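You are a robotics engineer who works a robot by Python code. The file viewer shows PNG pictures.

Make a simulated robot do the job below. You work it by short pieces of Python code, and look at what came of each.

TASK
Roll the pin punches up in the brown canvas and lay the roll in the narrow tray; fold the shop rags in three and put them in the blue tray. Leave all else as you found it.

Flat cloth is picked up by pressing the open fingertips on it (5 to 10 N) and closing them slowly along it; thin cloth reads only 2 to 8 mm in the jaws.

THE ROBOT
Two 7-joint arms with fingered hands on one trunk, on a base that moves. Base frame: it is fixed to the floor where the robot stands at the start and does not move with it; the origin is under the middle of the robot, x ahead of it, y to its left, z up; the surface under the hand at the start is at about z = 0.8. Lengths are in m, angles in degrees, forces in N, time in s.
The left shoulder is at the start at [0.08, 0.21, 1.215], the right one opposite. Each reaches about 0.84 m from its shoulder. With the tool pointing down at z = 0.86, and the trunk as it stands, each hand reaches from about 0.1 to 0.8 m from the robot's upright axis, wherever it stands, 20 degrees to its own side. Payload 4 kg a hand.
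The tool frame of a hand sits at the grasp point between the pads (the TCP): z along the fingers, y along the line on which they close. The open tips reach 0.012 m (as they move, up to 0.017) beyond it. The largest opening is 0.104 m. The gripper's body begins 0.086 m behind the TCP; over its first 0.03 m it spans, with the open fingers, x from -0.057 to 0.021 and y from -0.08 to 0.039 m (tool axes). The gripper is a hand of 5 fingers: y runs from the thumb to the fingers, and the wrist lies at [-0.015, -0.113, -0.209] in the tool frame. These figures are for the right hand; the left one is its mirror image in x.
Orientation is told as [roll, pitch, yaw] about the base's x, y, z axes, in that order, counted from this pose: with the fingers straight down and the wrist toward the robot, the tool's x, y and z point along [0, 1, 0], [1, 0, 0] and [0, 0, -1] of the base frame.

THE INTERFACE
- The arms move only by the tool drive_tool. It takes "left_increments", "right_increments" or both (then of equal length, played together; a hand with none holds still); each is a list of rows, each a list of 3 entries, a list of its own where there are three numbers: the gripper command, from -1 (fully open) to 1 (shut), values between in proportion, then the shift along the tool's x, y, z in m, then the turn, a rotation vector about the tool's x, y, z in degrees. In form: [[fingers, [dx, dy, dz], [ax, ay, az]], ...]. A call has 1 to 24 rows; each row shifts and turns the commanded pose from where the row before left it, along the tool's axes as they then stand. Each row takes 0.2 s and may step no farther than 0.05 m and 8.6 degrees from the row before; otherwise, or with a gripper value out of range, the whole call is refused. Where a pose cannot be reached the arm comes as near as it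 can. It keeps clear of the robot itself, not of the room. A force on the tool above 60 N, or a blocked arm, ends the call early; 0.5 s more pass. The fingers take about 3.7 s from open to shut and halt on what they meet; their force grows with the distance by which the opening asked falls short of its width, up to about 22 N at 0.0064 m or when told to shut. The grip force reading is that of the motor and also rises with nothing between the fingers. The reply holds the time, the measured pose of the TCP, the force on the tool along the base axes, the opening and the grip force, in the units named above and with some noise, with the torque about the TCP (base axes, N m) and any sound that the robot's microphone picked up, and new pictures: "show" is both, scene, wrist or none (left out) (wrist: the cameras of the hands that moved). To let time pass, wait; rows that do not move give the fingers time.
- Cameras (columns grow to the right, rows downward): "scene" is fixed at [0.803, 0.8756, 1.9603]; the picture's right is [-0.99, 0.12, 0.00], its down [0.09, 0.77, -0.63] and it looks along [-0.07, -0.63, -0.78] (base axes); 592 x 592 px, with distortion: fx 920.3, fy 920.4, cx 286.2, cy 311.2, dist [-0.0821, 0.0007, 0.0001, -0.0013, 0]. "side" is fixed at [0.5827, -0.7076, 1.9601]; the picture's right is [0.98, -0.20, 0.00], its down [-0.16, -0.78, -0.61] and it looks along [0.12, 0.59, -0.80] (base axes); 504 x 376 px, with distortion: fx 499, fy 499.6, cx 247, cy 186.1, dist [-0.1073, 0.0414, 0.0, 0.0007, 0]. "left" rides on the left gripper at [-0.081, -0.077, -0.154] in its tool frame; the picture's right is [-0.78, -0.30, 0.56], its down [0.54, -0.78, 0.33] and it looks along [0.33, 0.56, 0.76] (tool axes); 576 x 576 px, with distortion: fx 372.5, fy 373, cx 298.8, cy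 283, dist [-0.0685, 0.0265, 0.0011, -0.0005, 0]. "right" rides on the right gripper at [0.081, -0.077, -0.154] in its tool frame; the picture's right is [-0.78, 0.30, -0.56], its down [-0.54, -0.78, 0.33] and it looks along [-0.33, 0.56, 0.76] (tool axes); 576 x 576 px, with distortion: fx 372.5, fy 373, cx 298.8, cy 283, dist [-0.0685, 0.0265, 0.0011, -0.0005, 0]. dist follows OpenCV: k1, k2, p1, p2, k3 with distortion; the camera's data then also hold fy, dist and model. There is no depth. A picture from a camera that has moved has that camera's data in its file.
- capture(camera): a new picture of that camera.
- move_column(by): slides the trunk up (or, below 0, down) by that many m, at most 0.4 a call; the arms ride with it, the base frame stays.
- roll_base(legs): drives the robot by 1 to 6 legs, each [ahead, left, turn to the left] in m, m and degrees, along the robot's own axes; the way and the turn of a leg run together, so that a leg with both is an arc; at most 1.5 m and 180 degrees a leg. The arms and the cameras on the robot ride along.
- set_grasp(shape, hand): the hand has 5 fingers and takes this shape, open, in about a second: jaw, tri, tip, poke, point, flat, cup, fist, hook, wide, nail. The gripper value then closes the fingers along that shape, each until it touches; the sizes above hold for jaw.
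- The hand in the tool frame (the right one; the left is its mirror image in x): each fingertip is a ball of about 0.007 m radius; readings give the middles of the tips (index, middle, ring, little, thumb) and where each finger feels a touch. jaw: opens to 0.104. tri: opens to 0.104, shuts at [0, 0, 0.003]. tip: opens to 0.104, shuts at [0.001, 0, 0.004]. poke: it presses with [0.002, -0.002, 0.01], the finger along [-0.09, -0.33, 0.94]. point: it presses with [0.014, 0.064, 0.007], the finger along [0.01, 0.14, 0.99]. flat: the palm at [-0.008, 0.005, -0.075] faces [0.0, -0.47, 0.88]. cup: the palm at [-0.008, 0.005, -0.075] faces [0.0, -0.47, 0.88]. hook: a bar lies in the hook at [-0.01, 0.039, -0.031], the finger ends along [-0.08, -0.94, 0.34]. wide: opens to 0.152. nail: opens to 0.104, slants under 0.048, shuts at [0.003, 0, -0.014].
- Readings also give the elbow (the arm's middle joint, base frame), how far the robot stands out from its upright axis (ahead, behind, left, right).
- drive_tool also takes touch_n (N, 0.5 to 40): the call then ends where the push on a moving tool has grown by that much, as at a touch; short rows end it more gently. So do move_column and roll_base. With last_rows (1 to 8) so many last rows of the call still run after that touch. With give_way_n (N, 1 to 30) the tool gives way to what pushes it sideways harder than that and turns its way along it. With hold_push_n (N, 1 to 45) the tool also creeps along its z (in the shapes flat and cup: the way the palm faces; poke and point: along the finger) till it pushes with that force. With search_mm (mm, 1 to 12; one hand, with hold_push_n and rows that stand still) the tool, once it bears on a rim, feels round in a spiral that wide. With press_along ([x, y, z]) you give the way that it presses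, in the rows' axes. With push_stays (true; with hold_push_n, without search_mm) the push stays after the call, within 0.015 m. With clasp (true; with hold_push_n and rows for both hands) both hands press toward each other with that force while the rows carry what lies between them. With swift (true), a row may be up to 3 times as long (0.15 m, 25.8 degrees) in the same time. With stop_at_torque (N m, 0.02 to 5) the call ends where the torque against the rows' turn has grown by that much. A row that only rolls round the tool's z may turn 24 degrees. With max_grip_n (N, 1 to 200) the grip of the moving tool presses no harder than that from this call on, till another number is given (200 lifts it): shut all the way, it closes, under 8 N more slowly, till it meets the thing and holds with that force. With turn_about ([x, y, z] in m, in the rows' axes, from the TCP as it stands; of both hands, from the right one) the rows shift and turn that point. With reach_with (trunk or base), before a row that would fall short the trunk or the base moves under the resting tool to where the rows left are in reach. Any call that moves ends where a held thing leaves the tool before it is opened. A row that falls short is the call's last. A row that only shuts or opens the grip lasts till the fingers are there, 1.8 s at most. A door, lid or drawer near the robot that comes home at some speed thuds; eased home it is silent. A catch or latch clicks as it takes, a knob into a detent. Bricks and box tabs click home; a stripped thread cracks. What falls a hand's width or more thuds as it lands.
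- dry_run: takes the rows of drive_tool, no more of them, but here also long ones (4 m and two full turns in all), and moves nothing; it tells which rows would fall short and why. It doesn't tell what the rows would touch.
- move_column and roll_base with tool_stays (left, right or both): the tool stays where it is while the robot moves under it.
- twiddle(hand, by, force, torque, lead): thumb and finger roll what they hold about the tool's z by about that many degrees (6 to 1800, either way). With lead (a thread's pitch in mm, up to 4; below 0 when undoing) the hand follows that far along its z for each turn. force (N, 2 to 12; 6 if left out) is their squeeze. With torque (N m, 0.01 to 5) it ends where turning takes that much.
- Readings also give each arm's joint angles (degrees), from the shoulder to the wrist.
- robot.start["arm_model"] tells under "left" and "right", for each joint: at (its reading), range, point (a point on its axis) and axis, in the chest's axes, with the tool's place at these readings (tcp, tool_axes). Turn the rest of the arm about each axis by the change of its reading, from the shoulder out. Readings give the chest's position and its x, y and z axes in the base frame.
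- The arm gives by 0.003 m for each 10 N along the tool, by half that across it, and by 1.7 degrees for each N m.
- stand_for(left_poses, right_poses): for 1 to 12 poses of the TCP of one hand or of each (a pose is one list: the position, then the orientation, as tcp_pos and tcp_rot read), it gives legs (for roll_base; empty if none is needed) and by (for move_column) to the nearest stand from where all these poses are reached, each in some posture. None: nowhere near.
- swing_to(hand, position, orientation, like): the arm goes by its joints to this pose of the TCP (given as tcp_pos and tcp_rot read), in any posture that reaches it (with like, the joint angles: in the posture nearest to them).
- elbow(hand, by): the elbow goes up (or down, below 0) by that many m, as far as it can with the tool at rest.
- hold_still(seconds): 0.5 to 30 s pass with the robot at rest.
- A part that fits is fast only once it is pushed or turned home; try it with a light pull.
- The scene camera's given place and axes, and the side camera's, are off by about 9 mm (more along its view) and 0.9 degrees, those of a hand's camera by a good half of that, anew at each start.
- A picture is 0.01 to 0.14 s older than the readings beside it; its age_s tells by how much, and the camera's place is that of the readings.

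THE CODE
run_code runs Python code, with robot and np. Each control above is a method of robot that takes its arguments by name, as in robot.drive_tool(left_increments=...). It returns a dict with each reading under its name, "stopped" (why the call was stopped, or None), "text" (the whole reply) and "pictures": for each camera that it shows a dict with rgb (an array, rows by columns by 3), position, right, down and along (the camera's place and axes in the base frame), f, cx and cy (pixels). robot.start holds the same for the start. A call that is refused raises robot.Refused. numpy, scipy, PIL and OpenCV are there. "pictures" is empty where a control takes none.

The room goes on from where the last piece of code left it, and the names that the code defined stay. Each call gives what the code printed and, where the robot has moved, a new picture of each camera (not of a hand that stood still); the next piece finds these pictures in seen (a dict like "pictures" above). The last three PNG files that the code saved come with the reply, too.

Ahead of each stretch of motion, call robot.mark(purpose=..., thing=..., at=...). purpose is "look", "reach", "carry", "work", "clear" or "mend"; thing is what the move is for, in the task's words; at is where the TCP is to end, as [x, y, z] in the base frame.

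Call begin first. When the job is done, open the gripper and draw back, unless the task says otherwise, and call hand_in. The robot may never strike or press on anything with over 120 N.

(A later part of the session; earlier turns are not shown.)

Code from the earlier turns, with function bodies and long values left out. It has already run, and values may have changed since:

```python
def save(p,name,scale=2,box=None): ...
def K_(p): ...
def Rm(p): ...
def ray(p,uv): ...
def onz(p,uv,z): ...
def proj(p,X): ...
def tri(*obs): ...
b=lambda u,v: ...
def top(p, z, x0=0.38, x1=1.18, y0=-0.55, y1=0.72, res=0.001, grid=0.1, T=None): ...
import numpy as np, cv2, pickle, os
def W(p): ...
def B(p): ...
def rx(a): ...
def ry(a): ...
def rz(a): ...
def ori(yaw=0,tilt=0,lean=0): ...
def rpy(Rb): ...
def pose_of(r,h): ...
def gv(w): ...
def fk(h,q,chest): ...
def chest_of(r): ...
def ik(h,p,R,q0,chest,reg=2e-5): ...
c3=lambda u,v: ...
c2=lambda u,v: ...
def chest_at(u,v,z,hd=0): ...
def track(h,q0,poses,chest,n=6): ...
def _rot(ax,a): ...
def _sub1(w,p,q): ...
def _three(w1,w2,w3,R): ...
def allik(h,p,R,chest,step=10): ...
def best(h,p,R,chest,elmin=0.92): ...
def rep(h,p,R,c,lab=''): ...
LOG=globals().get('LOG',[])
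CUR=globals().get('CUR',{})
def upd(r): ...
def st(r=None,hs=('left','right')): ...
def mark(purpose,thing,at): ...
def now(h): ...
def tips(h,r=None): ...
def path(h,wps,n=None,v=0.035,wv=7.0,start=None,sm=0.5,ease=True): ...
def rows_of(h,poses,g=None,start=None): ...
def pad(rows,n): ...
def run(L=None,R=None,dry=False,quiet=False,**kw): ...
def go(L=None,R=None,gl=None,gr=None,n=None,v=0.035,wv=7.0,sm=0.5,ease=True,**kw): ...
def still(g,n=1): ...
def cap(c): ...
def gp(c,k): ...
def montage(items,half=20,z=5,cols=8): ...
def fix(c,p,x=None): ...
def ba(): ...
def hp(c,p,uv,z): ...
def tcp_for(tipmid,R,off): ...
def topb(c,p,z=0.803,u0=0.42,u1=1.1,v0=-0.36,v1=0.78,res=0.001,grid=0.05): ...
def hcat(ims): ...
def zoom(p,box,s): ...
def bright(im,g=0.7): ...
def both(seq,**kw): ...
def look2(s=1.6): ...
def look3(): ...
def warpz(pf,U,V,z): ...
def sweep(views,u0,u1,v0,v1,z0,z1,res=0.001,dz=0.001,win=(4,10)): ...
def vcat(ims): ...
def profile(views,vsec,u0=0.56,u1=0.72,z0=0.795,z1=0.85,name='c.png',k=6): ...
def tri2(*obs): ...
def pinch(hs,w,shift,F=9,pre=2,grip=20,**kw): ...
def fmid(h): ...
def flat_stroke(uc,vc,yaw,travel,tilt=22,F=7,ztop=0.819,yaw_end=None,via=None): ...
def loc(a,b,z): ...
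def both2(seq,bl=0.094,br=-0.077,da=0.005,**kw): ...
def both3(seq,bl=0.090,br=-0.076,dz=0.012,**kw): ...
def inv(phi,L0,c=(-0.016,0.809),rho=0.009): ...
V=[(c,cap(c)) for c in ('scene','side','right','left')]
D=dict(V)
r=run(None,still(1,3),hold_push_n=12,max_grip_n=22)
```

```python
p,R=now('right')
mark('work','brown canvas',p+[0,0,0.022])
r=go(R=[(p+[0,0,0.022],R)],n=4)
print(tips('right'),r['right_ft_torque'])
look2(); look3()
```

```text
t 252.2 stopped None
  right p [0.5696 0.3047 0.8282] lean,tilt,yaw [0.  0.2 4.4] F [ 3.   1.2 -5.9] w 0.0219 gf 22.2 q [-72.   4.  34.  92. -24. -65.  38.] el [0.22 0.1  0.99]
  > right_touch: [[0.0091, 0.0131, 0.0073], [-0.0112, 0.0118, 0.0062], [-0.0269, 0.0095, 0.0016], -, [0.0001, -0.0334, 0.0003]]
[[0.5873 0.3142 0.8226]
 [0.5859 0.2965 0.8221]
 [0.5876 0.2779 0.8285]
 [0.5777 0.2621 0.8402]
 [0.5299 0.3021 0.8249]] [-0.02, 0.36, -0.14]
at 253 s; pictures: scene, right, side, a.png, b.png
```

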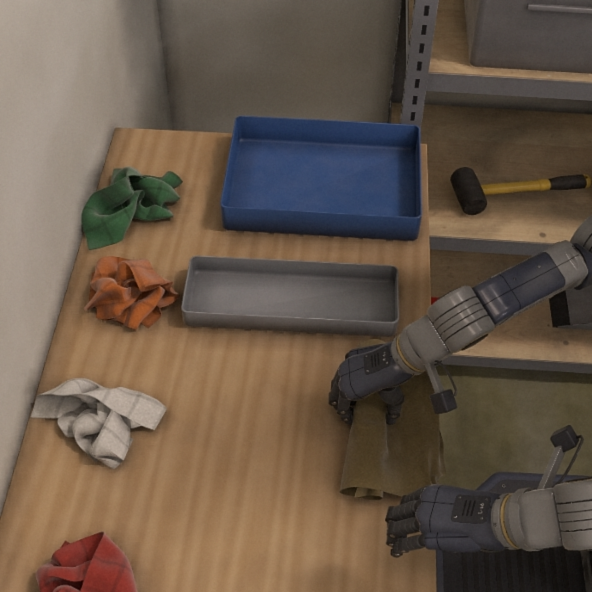

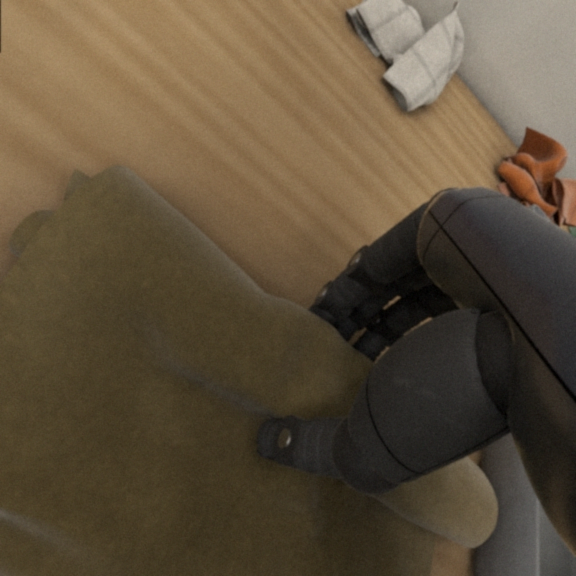

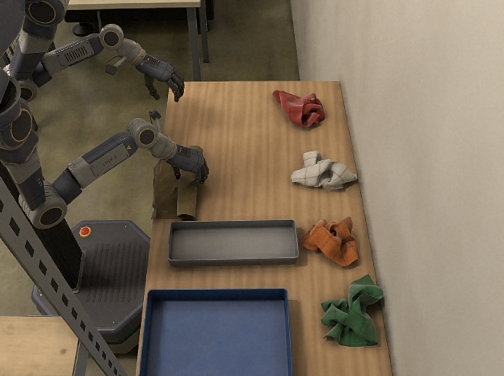

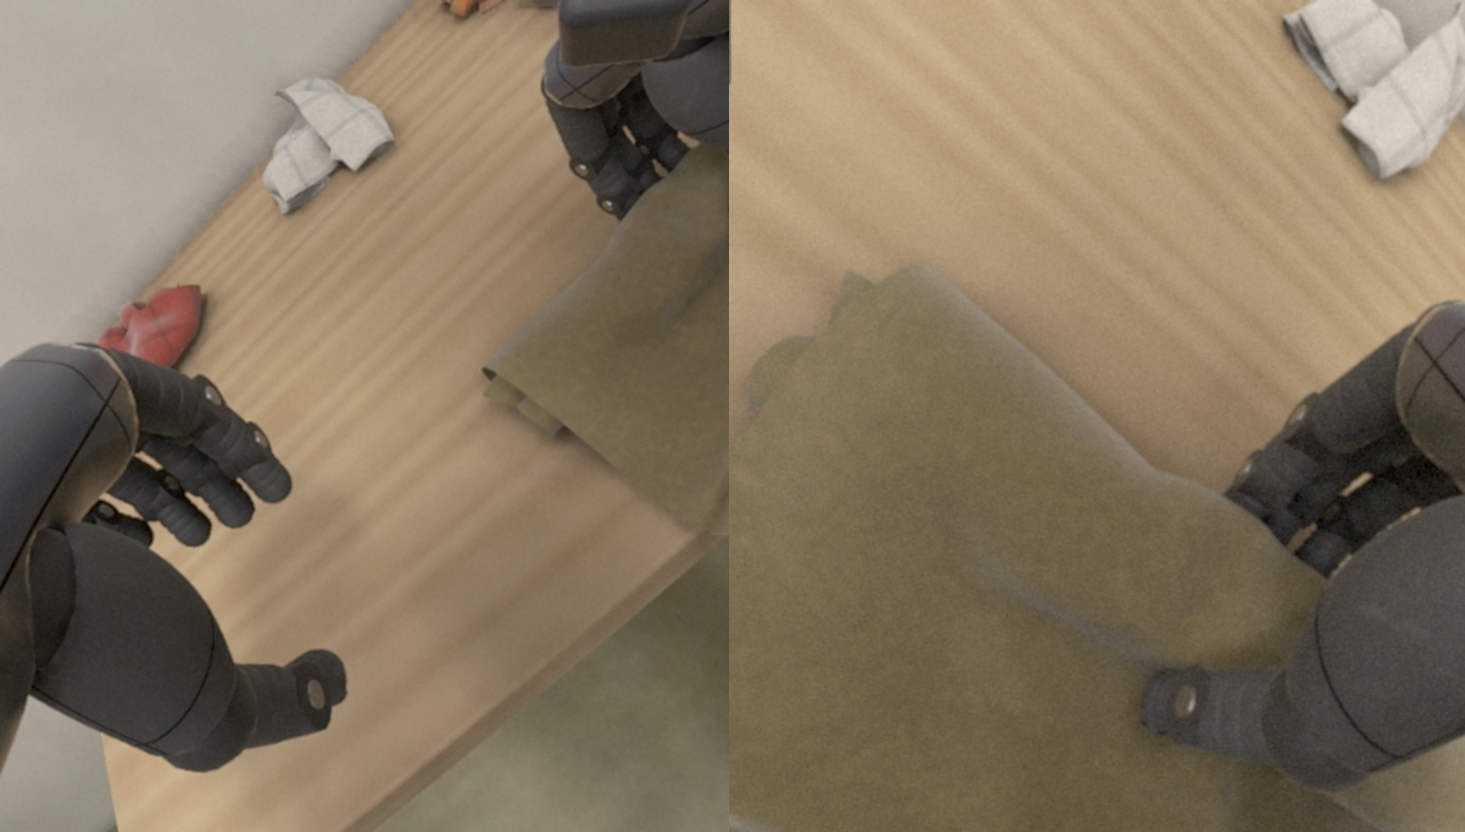

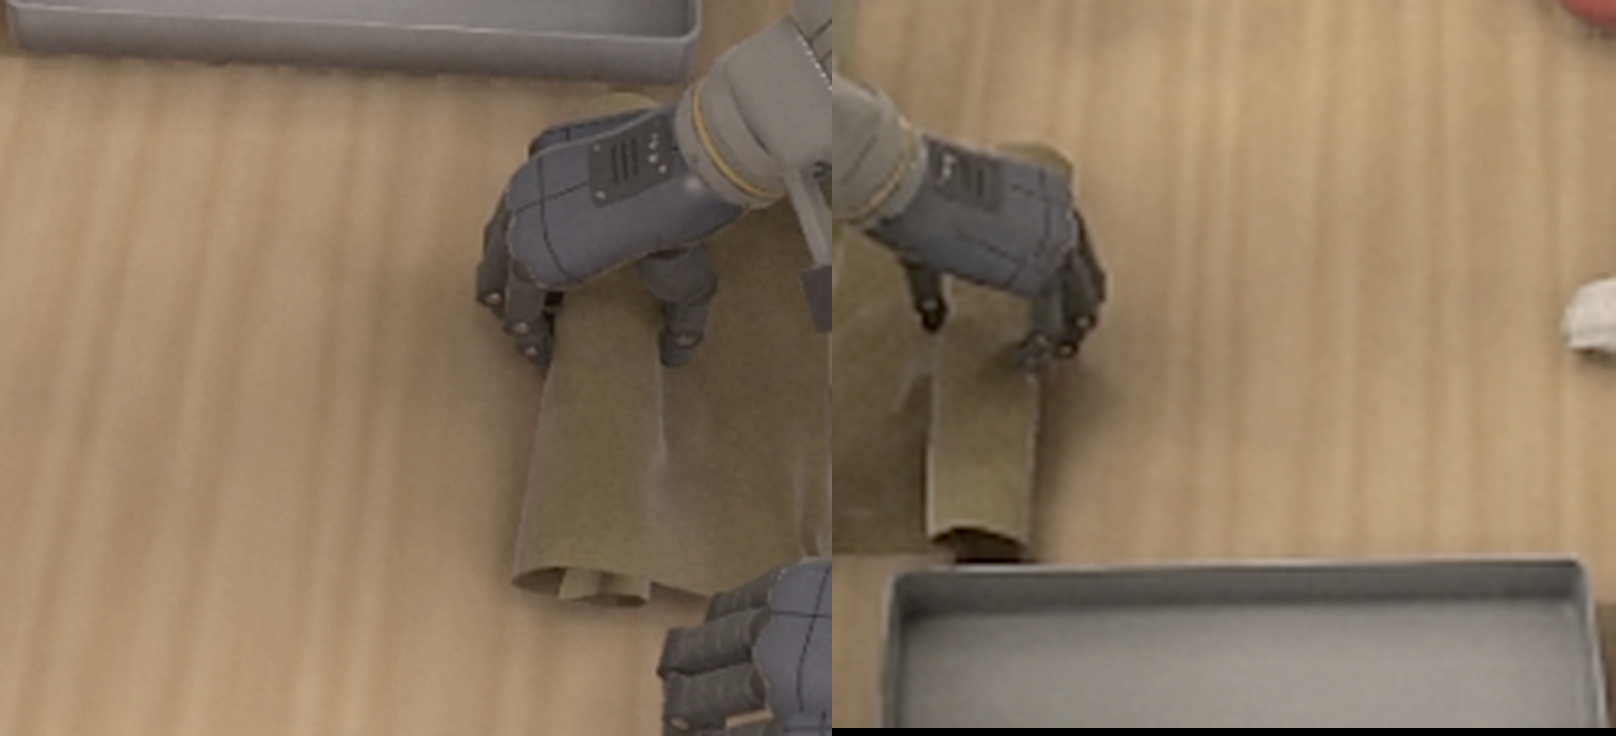

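```python
p,R=now('right')
mark('work','brown canvas',[0.62,0.315,0.875])
r=go(R=[(p+[0.015,0.003,0.022],R),(np.array([0.62,0.315,0.875]),ori(3,0))],v=0.015)
print(tips('right'),r['right_ft_torque'])
look2(); look3()
```

```text
t 254.6 stopped None
  right p [0.62   0.3156 0.8744] lean,tilt,yaw [-0.2 -0.   3. ] F [-1.3  1.1 -5.1] w 0.0211 gf 22.3 q [-65.  17.  36.  90. -26. -70.  26.] el [0.25 0.16 1.  ]
  > right_touch: [[0.0021, 0.0119, 0.0059], [-0.0115, 0.0096, 0.0055], -, -, [0.0021, -0.0345, 0.0001]]
[[0.6373 0.318  0.8683]
 [0.6354 0.3048 0.8685]
 [0.634  0.2895 0.8742]
 [0.627  0.2728 0.8866]
 [0.5797 0.3171 0.8719]] [-0.24, -0.21, -0.16]
at 255 s; pictures: scene, right, side, a.png, b.png
```

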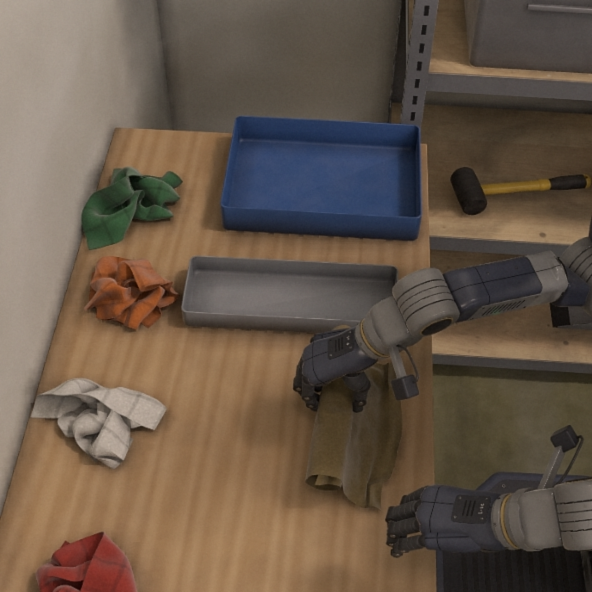

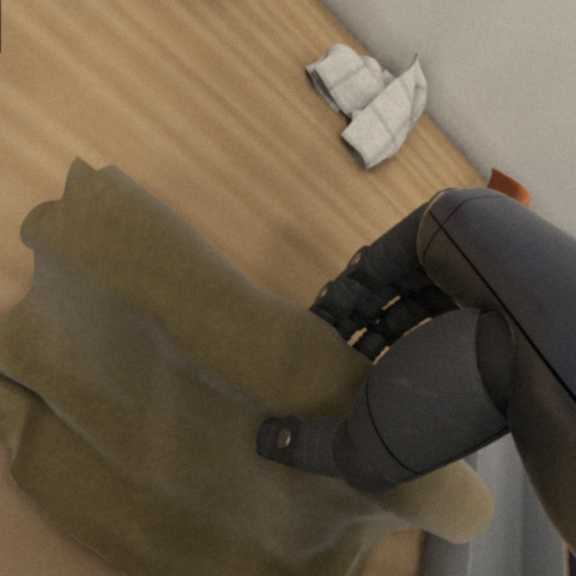

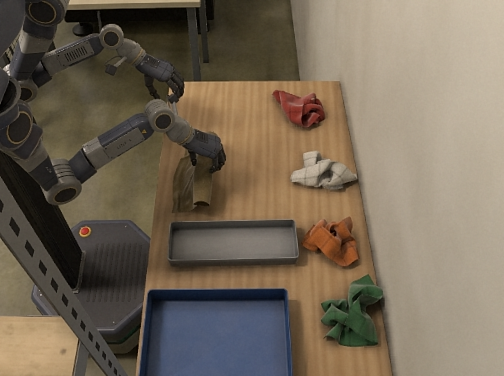

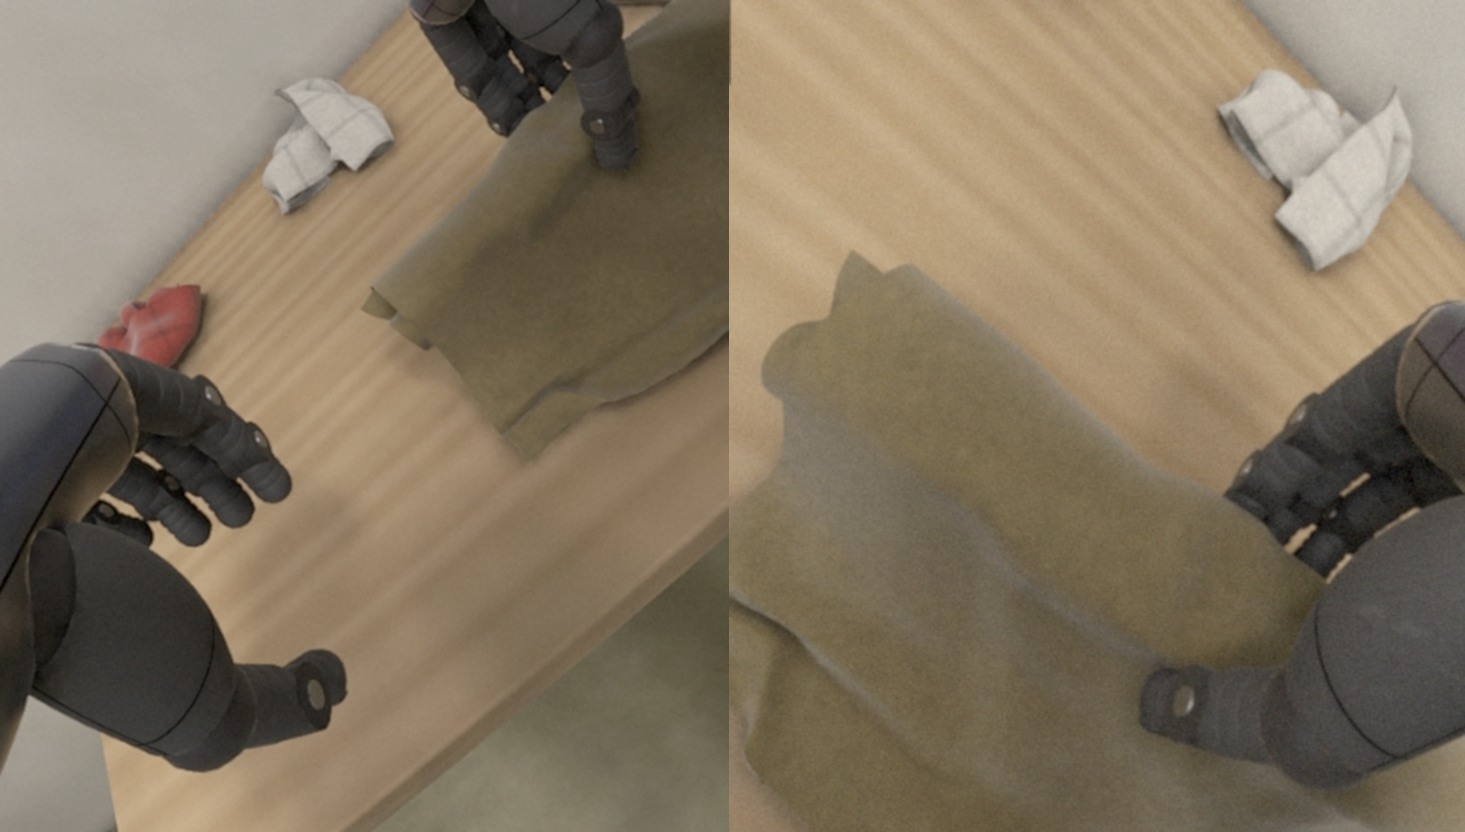

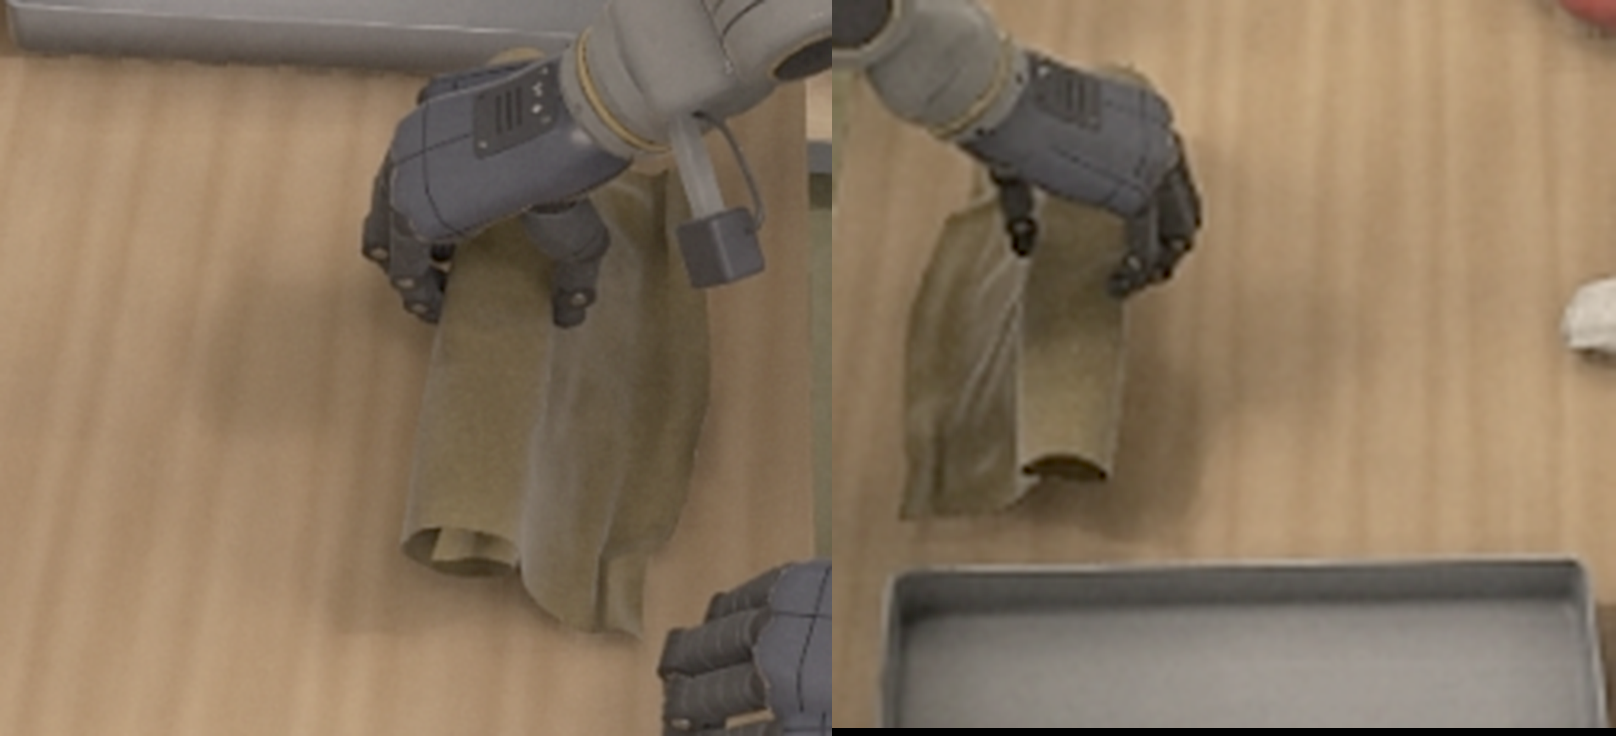

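```python
wp=[(np.array([0.69,0.32,0.915]),ori(3,4)),(np.array([0.765,0.32,0.955]),ori(4,8))]
mark('work','brown canvas',wp[-1][0])
r=go(R=wp,v=0.022,dry=True)
c=chest_of(CUR) if 'chest_of' in globals() else None
for p_,t in [([0.765,0.32,0.955],8),([0.68,0.32,0.88],-8),([0.60,0.32,0.825],-20),([0.60,0.32,0.825],-35),([0.60,0.32,0.825],-50)]:
    rep('right',np.array(p_),ori(4,t),c,'t%d'%t)
print([ (j['range']) for j in robot.start['arm_model']['right']['joints']] if 'joints' in robot.start['arm_model']['right'] else robot.start['arm_model']['right'].keys())
```

```text
DRY: every row is in reach
right fingertips at the last pose, as now bent (base frame): [[0.828, 0.175, 0.952], [0.824, 0.162, 0.952], [0.82, 0.148, 0.957], [0.809, 0.133, 0.968], [0.772, 0.183, 0.947]]
   right t8 [0.765 0.32  0.955] ('m52', array([ 10.,  69., -90.,  71.,  27., -63.,  72.]), array([0.5034, 0.0217, 1.1764]))
   right t-8 [0.68 0.32 0.88] ('m48', array([ 10.,  63., -94.,  72.,  38., -67.,  70.]), array([0.4924, 0.022 , 1.1521]))
   right t-20 [0.6   0.32  0.825] ('m46', array([ 10.,  58., -97.,  73.,  44., -69.,  70.]), array([0.4785, 0.0228, 1.1276]))
   right t-35 [0.6   0.32  0.825] ('m47', array([   3.,   65., -100.,   58.,   71.,  -68.,   57.]), array([0.5037, 0.0529, 1.1635]))
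   right t-50 [0.6   0.32  0.825] ('m32', array([-45.,  64.,  91.,  34., -75., -81.,   4.]), array([0.4084, 0.292 , 1.1549]))
dict_keys(['at', 'range', 'point', 'axis', 'slides', 'tcp', 'tool_axes'])
at 255 s; pictures: scene, side
```

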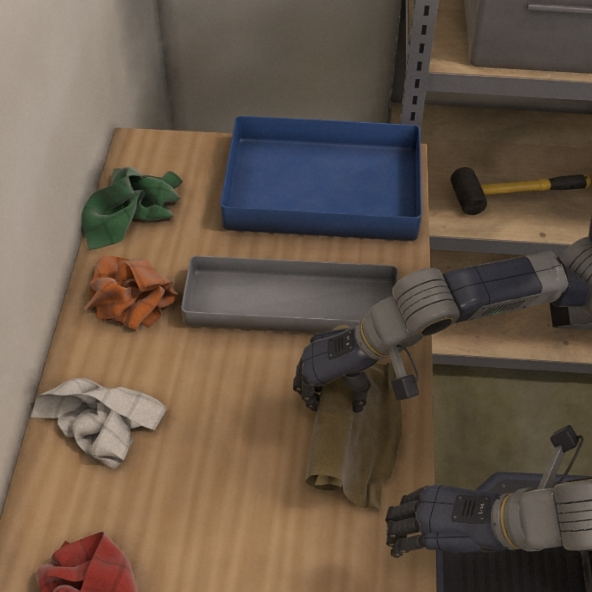

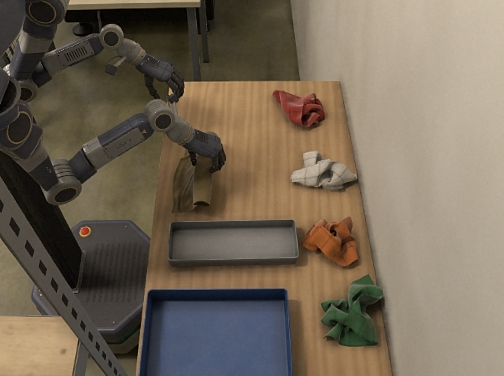

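```python
print(robot.start['arm_model']['right']['range'])
r=go(R=wp,v=0.022)
print(tips('right'),r['right_ft_torque'])
look2()
hcat([bright(zoom(cap('scene'),(120,260,380,520),3.2)),bright(zoom(cap('side'),(190,100,330,240),5.9))]).save('b.png')
```

```text
[[-107.0, 107.0], [-66.0, 124.0], [-147.0, 147.0], [2.0, 147.0], [-164.0, 164.0], [-115.0, 115.0], [-172.0, 172.0]]
t 257.5 stopped None
  right p [0.765  0.3207 0.9551] lean,tilt,yaw [0. 8. 4.] F [-0.3 -0.7 -4.5] w 0.0181 gf 22.1 q [-48.  41.  34.  72. -31. -61.  11.] el [0.35 0.23 1.05]
  > right_touch: [[0.0016, 0.012, 0.0057], [-0.0118, 0.0088, 0.0055], -, -, [0.0024, -0.0346, 0.0018]]
[[0.7813 0.3225 0.9514]
 [0.7806 0.3094 0.9506]
 [0.7793 0.2949 0.9566]
 [0.7682 0.278  0.9681]
 [0.7252 0.3209 0.9458]] [-0.04, -0.07, -0.09]
at 260 s; pictures: scene, right, side, a.png, b.png
```

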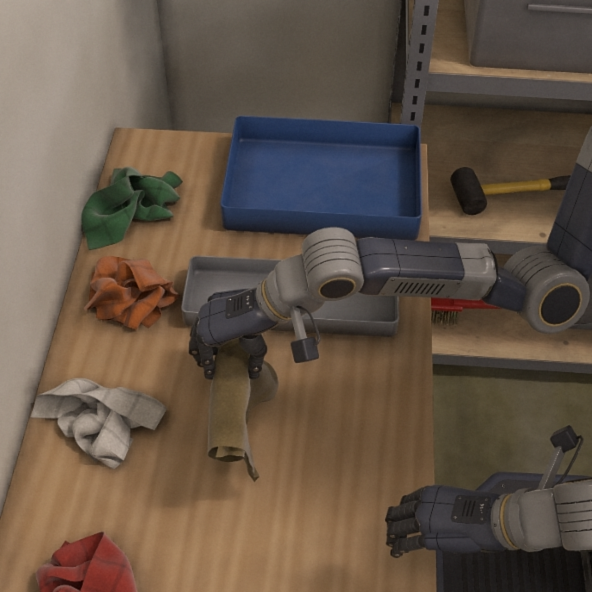

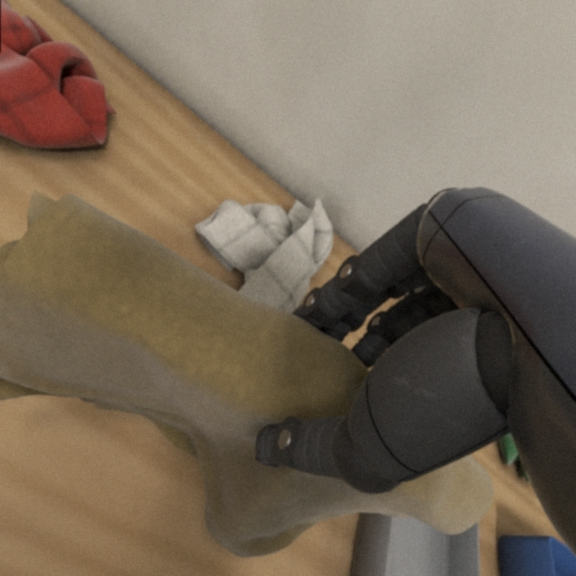

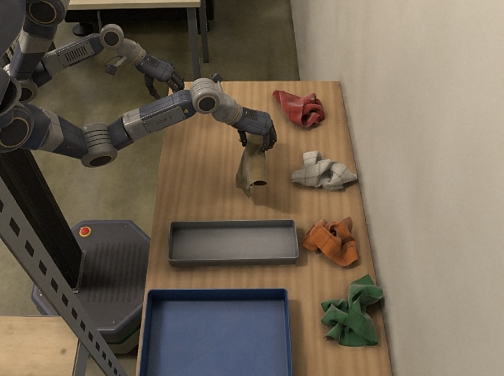

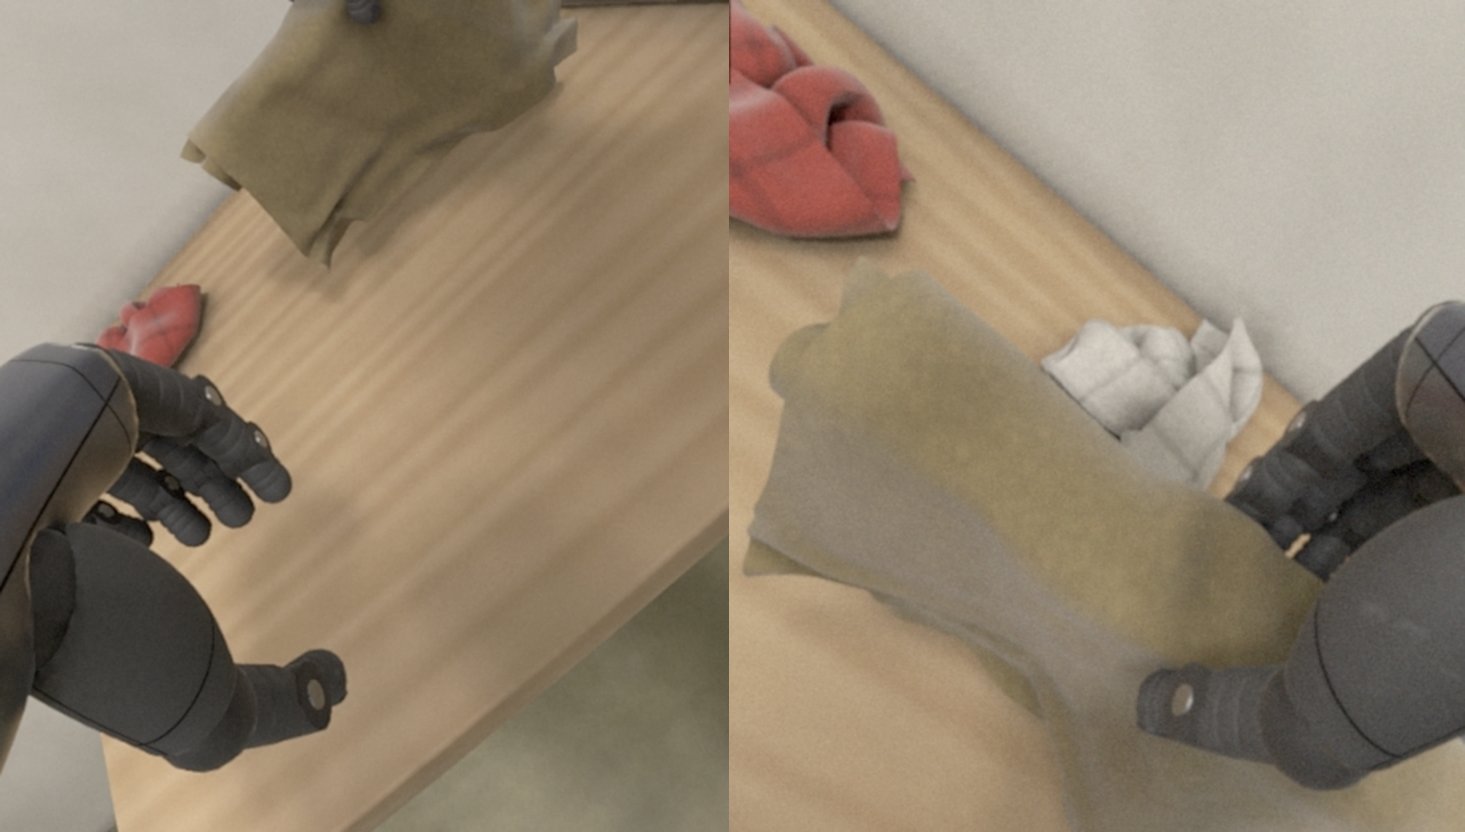

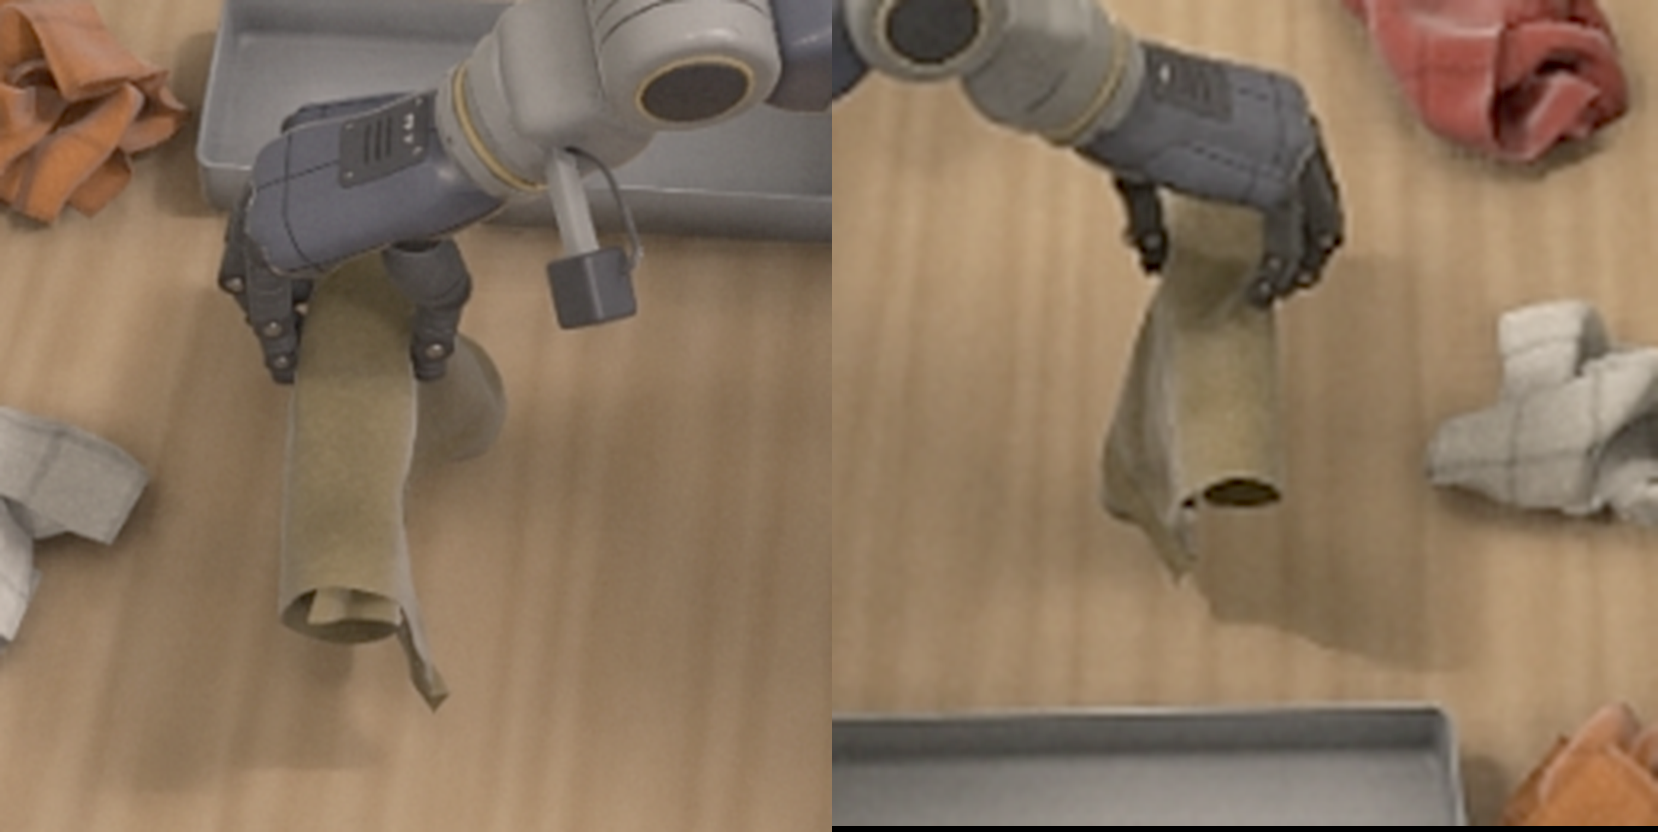

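```python
wp=[(np.array([0.757,0.32,0.922]),ori(3,4)),(np.array([0.71,0.32,0.888]),ori(2,-3)),(np.array([0.655,0.32,0.858]),ori(1,-10)),(np.array([0.60,0.32,0.836]),ori(0,-17))]
mark('work','brown canvas',wp[-1][0])
r=go(R=wp,v=0.018)
print(tips('right'),r['right_ft_torque'])
look2(); look3()
```

```text
t 264.5 stopped None
  right p [0.599  0.3199 0.8367] lean,tilt,yaw [  0.  -17.3   0.3] F [ 0.7  1.5 -4.2] w 0.0095 gf 22.2 q [-61.  26.  40.  78. -24. -80.  22.] el [0.28 0.2  1.01]
  > right_touch: [[0.0074, 0.0087, 0.007], [-0.0085, 0.0074, 0.0079], -, -, [0.0012, -0.036, 0.0018]]
[[0.6085 0.3269 0.826 ]
 [0.6095 0.3109 0.8253]
 [0.6113 0.2928 0.8331]
 [0.6056 0.2774 0.8479]
 [0.5568 0.3208 0.8456]] [-0.07, 0.09, -0.19]
at 265 s; pictures: scene, right, side, a.png, b.png
```

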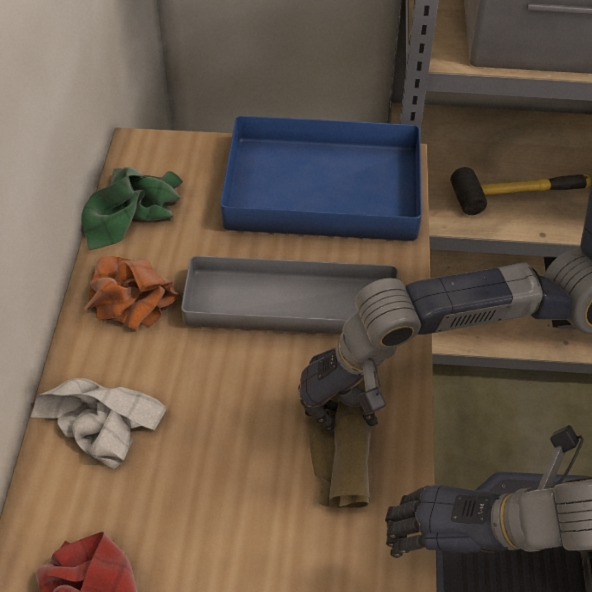

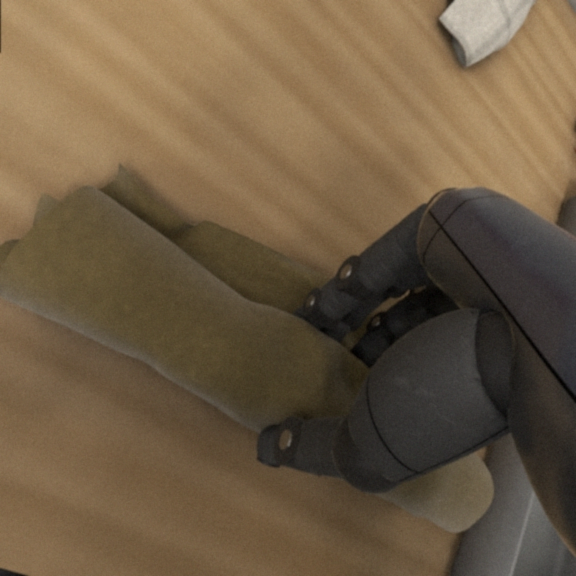

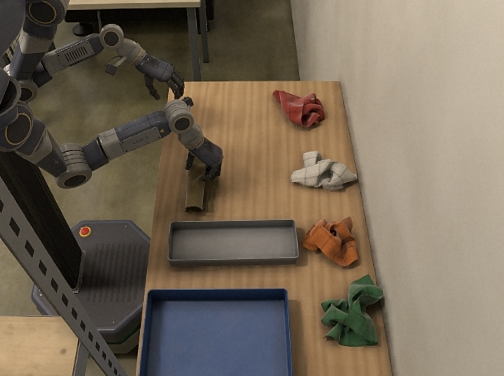

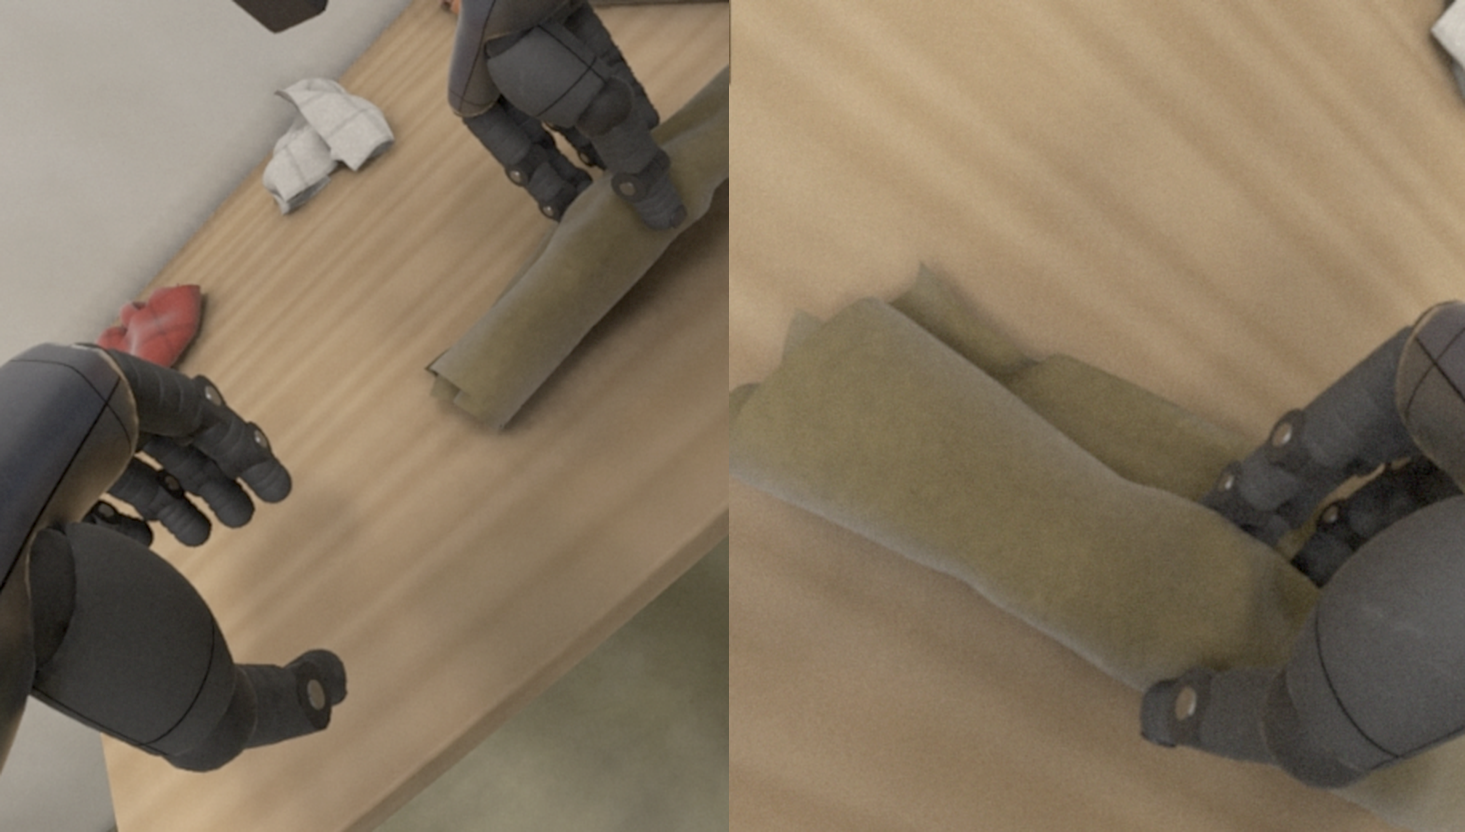

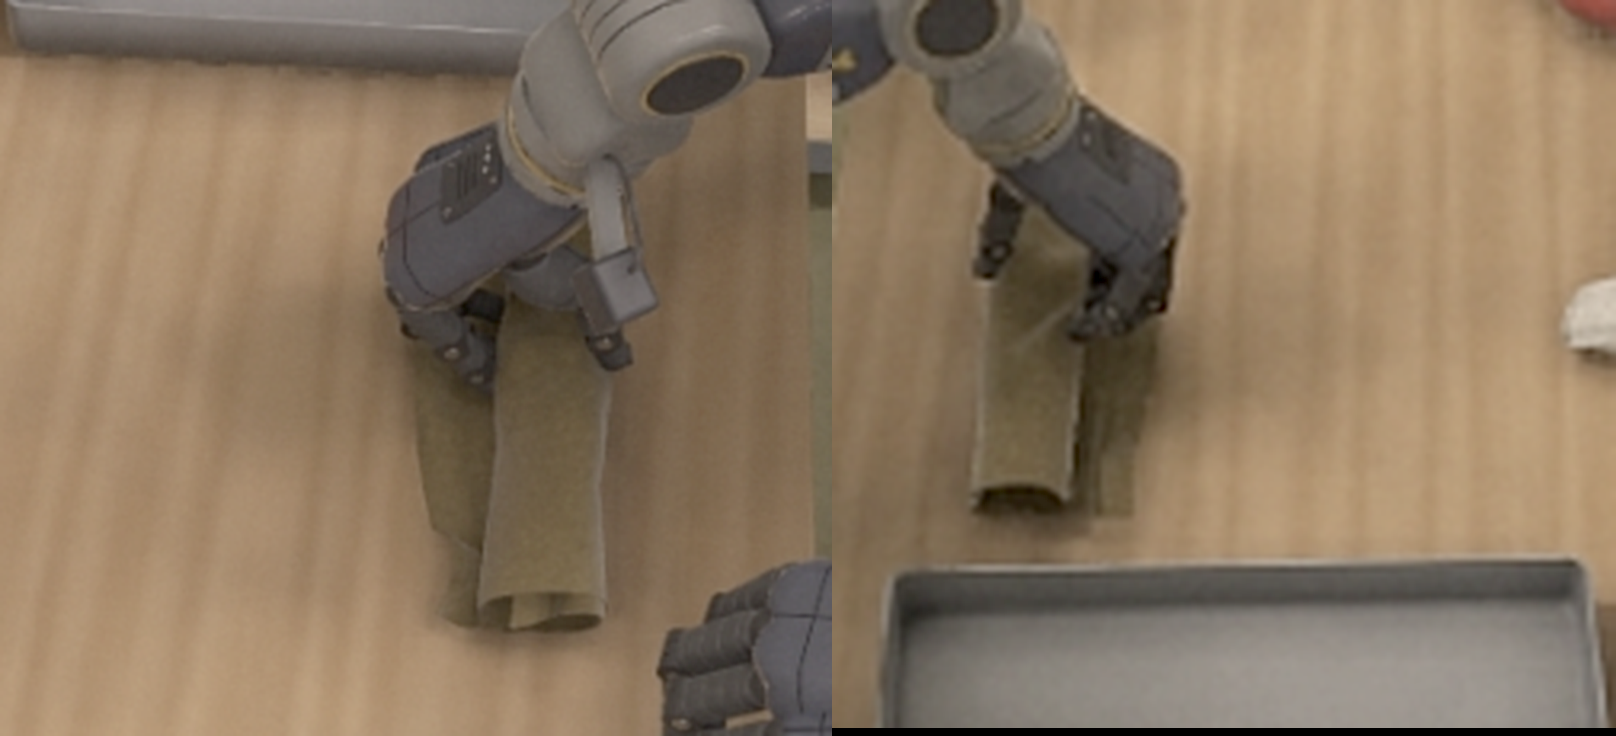

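```python
wp=[(np.array([0.585,0.32,0.822]),ori(0,-10)),(np.array([0.578,0.32,0.8155]),ori(0,-6))]
mark('work','brown canvas',wp[-1][0])
r=go(R=wp,n=5)
print(tips('right'))
mark('clear','brown canvas',[0.58,0.12,0.97])
r=run(None,[[gv(0.062),[0,0,0],[0,0,0]]])
print(tips('right'))
p,R=now('right')
r=go(R=[(p+[0,0,0.05],R),(np.array([0.56,0.20,0.93]),ori(10,0)),(np.array([0.53,0.06,0.96]),ori(20,5))],gr=gv(0.07),v=0.035)
look2(); look3()
for k in LOG:
    if k.get('left_shape')=='flat': print(k['time_s'],k['left_tcp_pos'],k['left_tcp_rot'],k.get('left_touch'),k['left_wrist_force'])
print([k['left_fingertips'] for k in LOG if k.get('left_shape')=='flat'][0])
```

```text
t 265.8 stopped None
  right p [0.5782 0.3203 0.8176] lean,tilt,yaw [ 0.2 -5.8 -0. ] F [2.4 0.7 0. ] w 0.0095 gf 21.7 q [-71.  13.  37.  85. -26. -69.  36.] el [0.24 0.14 0.99]
  > right_touch: [[0.0071, 0.009, 0.007], [-0.0084, 0.0085, 0.0082], [-0.0268, 0.0065, 0.0041], -, [0.0009, -0.036, 0.0015]]
[[0.5897 0.3273 0.809 ]
 [0.5906 0.3113 0.8085]
 [0.5908 0.2931 0.8164]
 [0.5822 0.2777 0.8297]
 [0.535  0.3214 0.8179]]
t 267.9 stopped None
  right p [0.5783 0.3205 0.8178] lean,tilt,yaw [ 0.1 -6.1 -0. ] F [2.2 0.  2.9] w 0.0613 gf 0.0 q [-71.  13.  37.  85. -26. -70.  36.] el [0.24 0.14 0.99]
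[[0.6152 0.3269 0.8103]
 [0.6149 0.3101 0.8096]
 [0.6172 0.2926 0.8131]
 [0.6191 0.2789 0.8257]
 [0.5386 0.3207 0.8194]]
t 271.1 stopped None
  right p [0.5283 0.0598 0.9571] lean,tilt,yaw [ 0.2  5.3 19.8] F [1.1 1.  1.5] w 0.0683 gf 0.0 q [-52. -21.  66. 126.  38. -76. -22.] el [0.15 0.01 1.01]
145.8 [0.5337, 0.1916, 0.8455] [0.0, -26.0, -12.9] None [0.1, 2.1, 1.4]
147.6 [0.5821, 0.188, 0.7642] [0.2, -31.0, -12.5] None [-1.2, 0.0, 2.2]
150.2 [0.6609, 0.17, 0.7558] [-0.6, -31.2, -12.0] None [-5.2, 0.6, 7.2]
152.4 [0.5368, 0.2064, 0.8182] [0.3, -17.8, -4.6] None [-1.4, 1.5, 1.9]
153.6 [0.5559, 0.1955, 0.7671] [0.3, -22.2, -3.6] None [-1.2, -0.6, 0.9]
154.3 [0.5549, 0.1957, 0.7633] [0.2, -22.3, -3.5] None [-1.1, 0.0, 3.8]
156.6 [0.6245, 0.1909, 0.7568] [-0.2, -22.9, -3.3] None [-1.4, 1.8, 5.7]
159.8 [0.5454, 0.2004, 0.7992] [-0.2, -21.1, -4.5] None [-1.3, -0.4, -0.7]
161.0 [0.5896, 0.2346, 0.8447] [0.2, -11.7, -10.8] None [-0.1, 1.1, 0.1]
[[-0.0108, 0.093, -0.0214], [0.0114, 0.1027, -0.016], [0.0317, 0.0939, -0.019], [0.0547, 0.0704, -0.031], [-0.0445, 0.0541, -0.0456]]
at 271 s; pictures: scene, right, side, a.png, b.png
```

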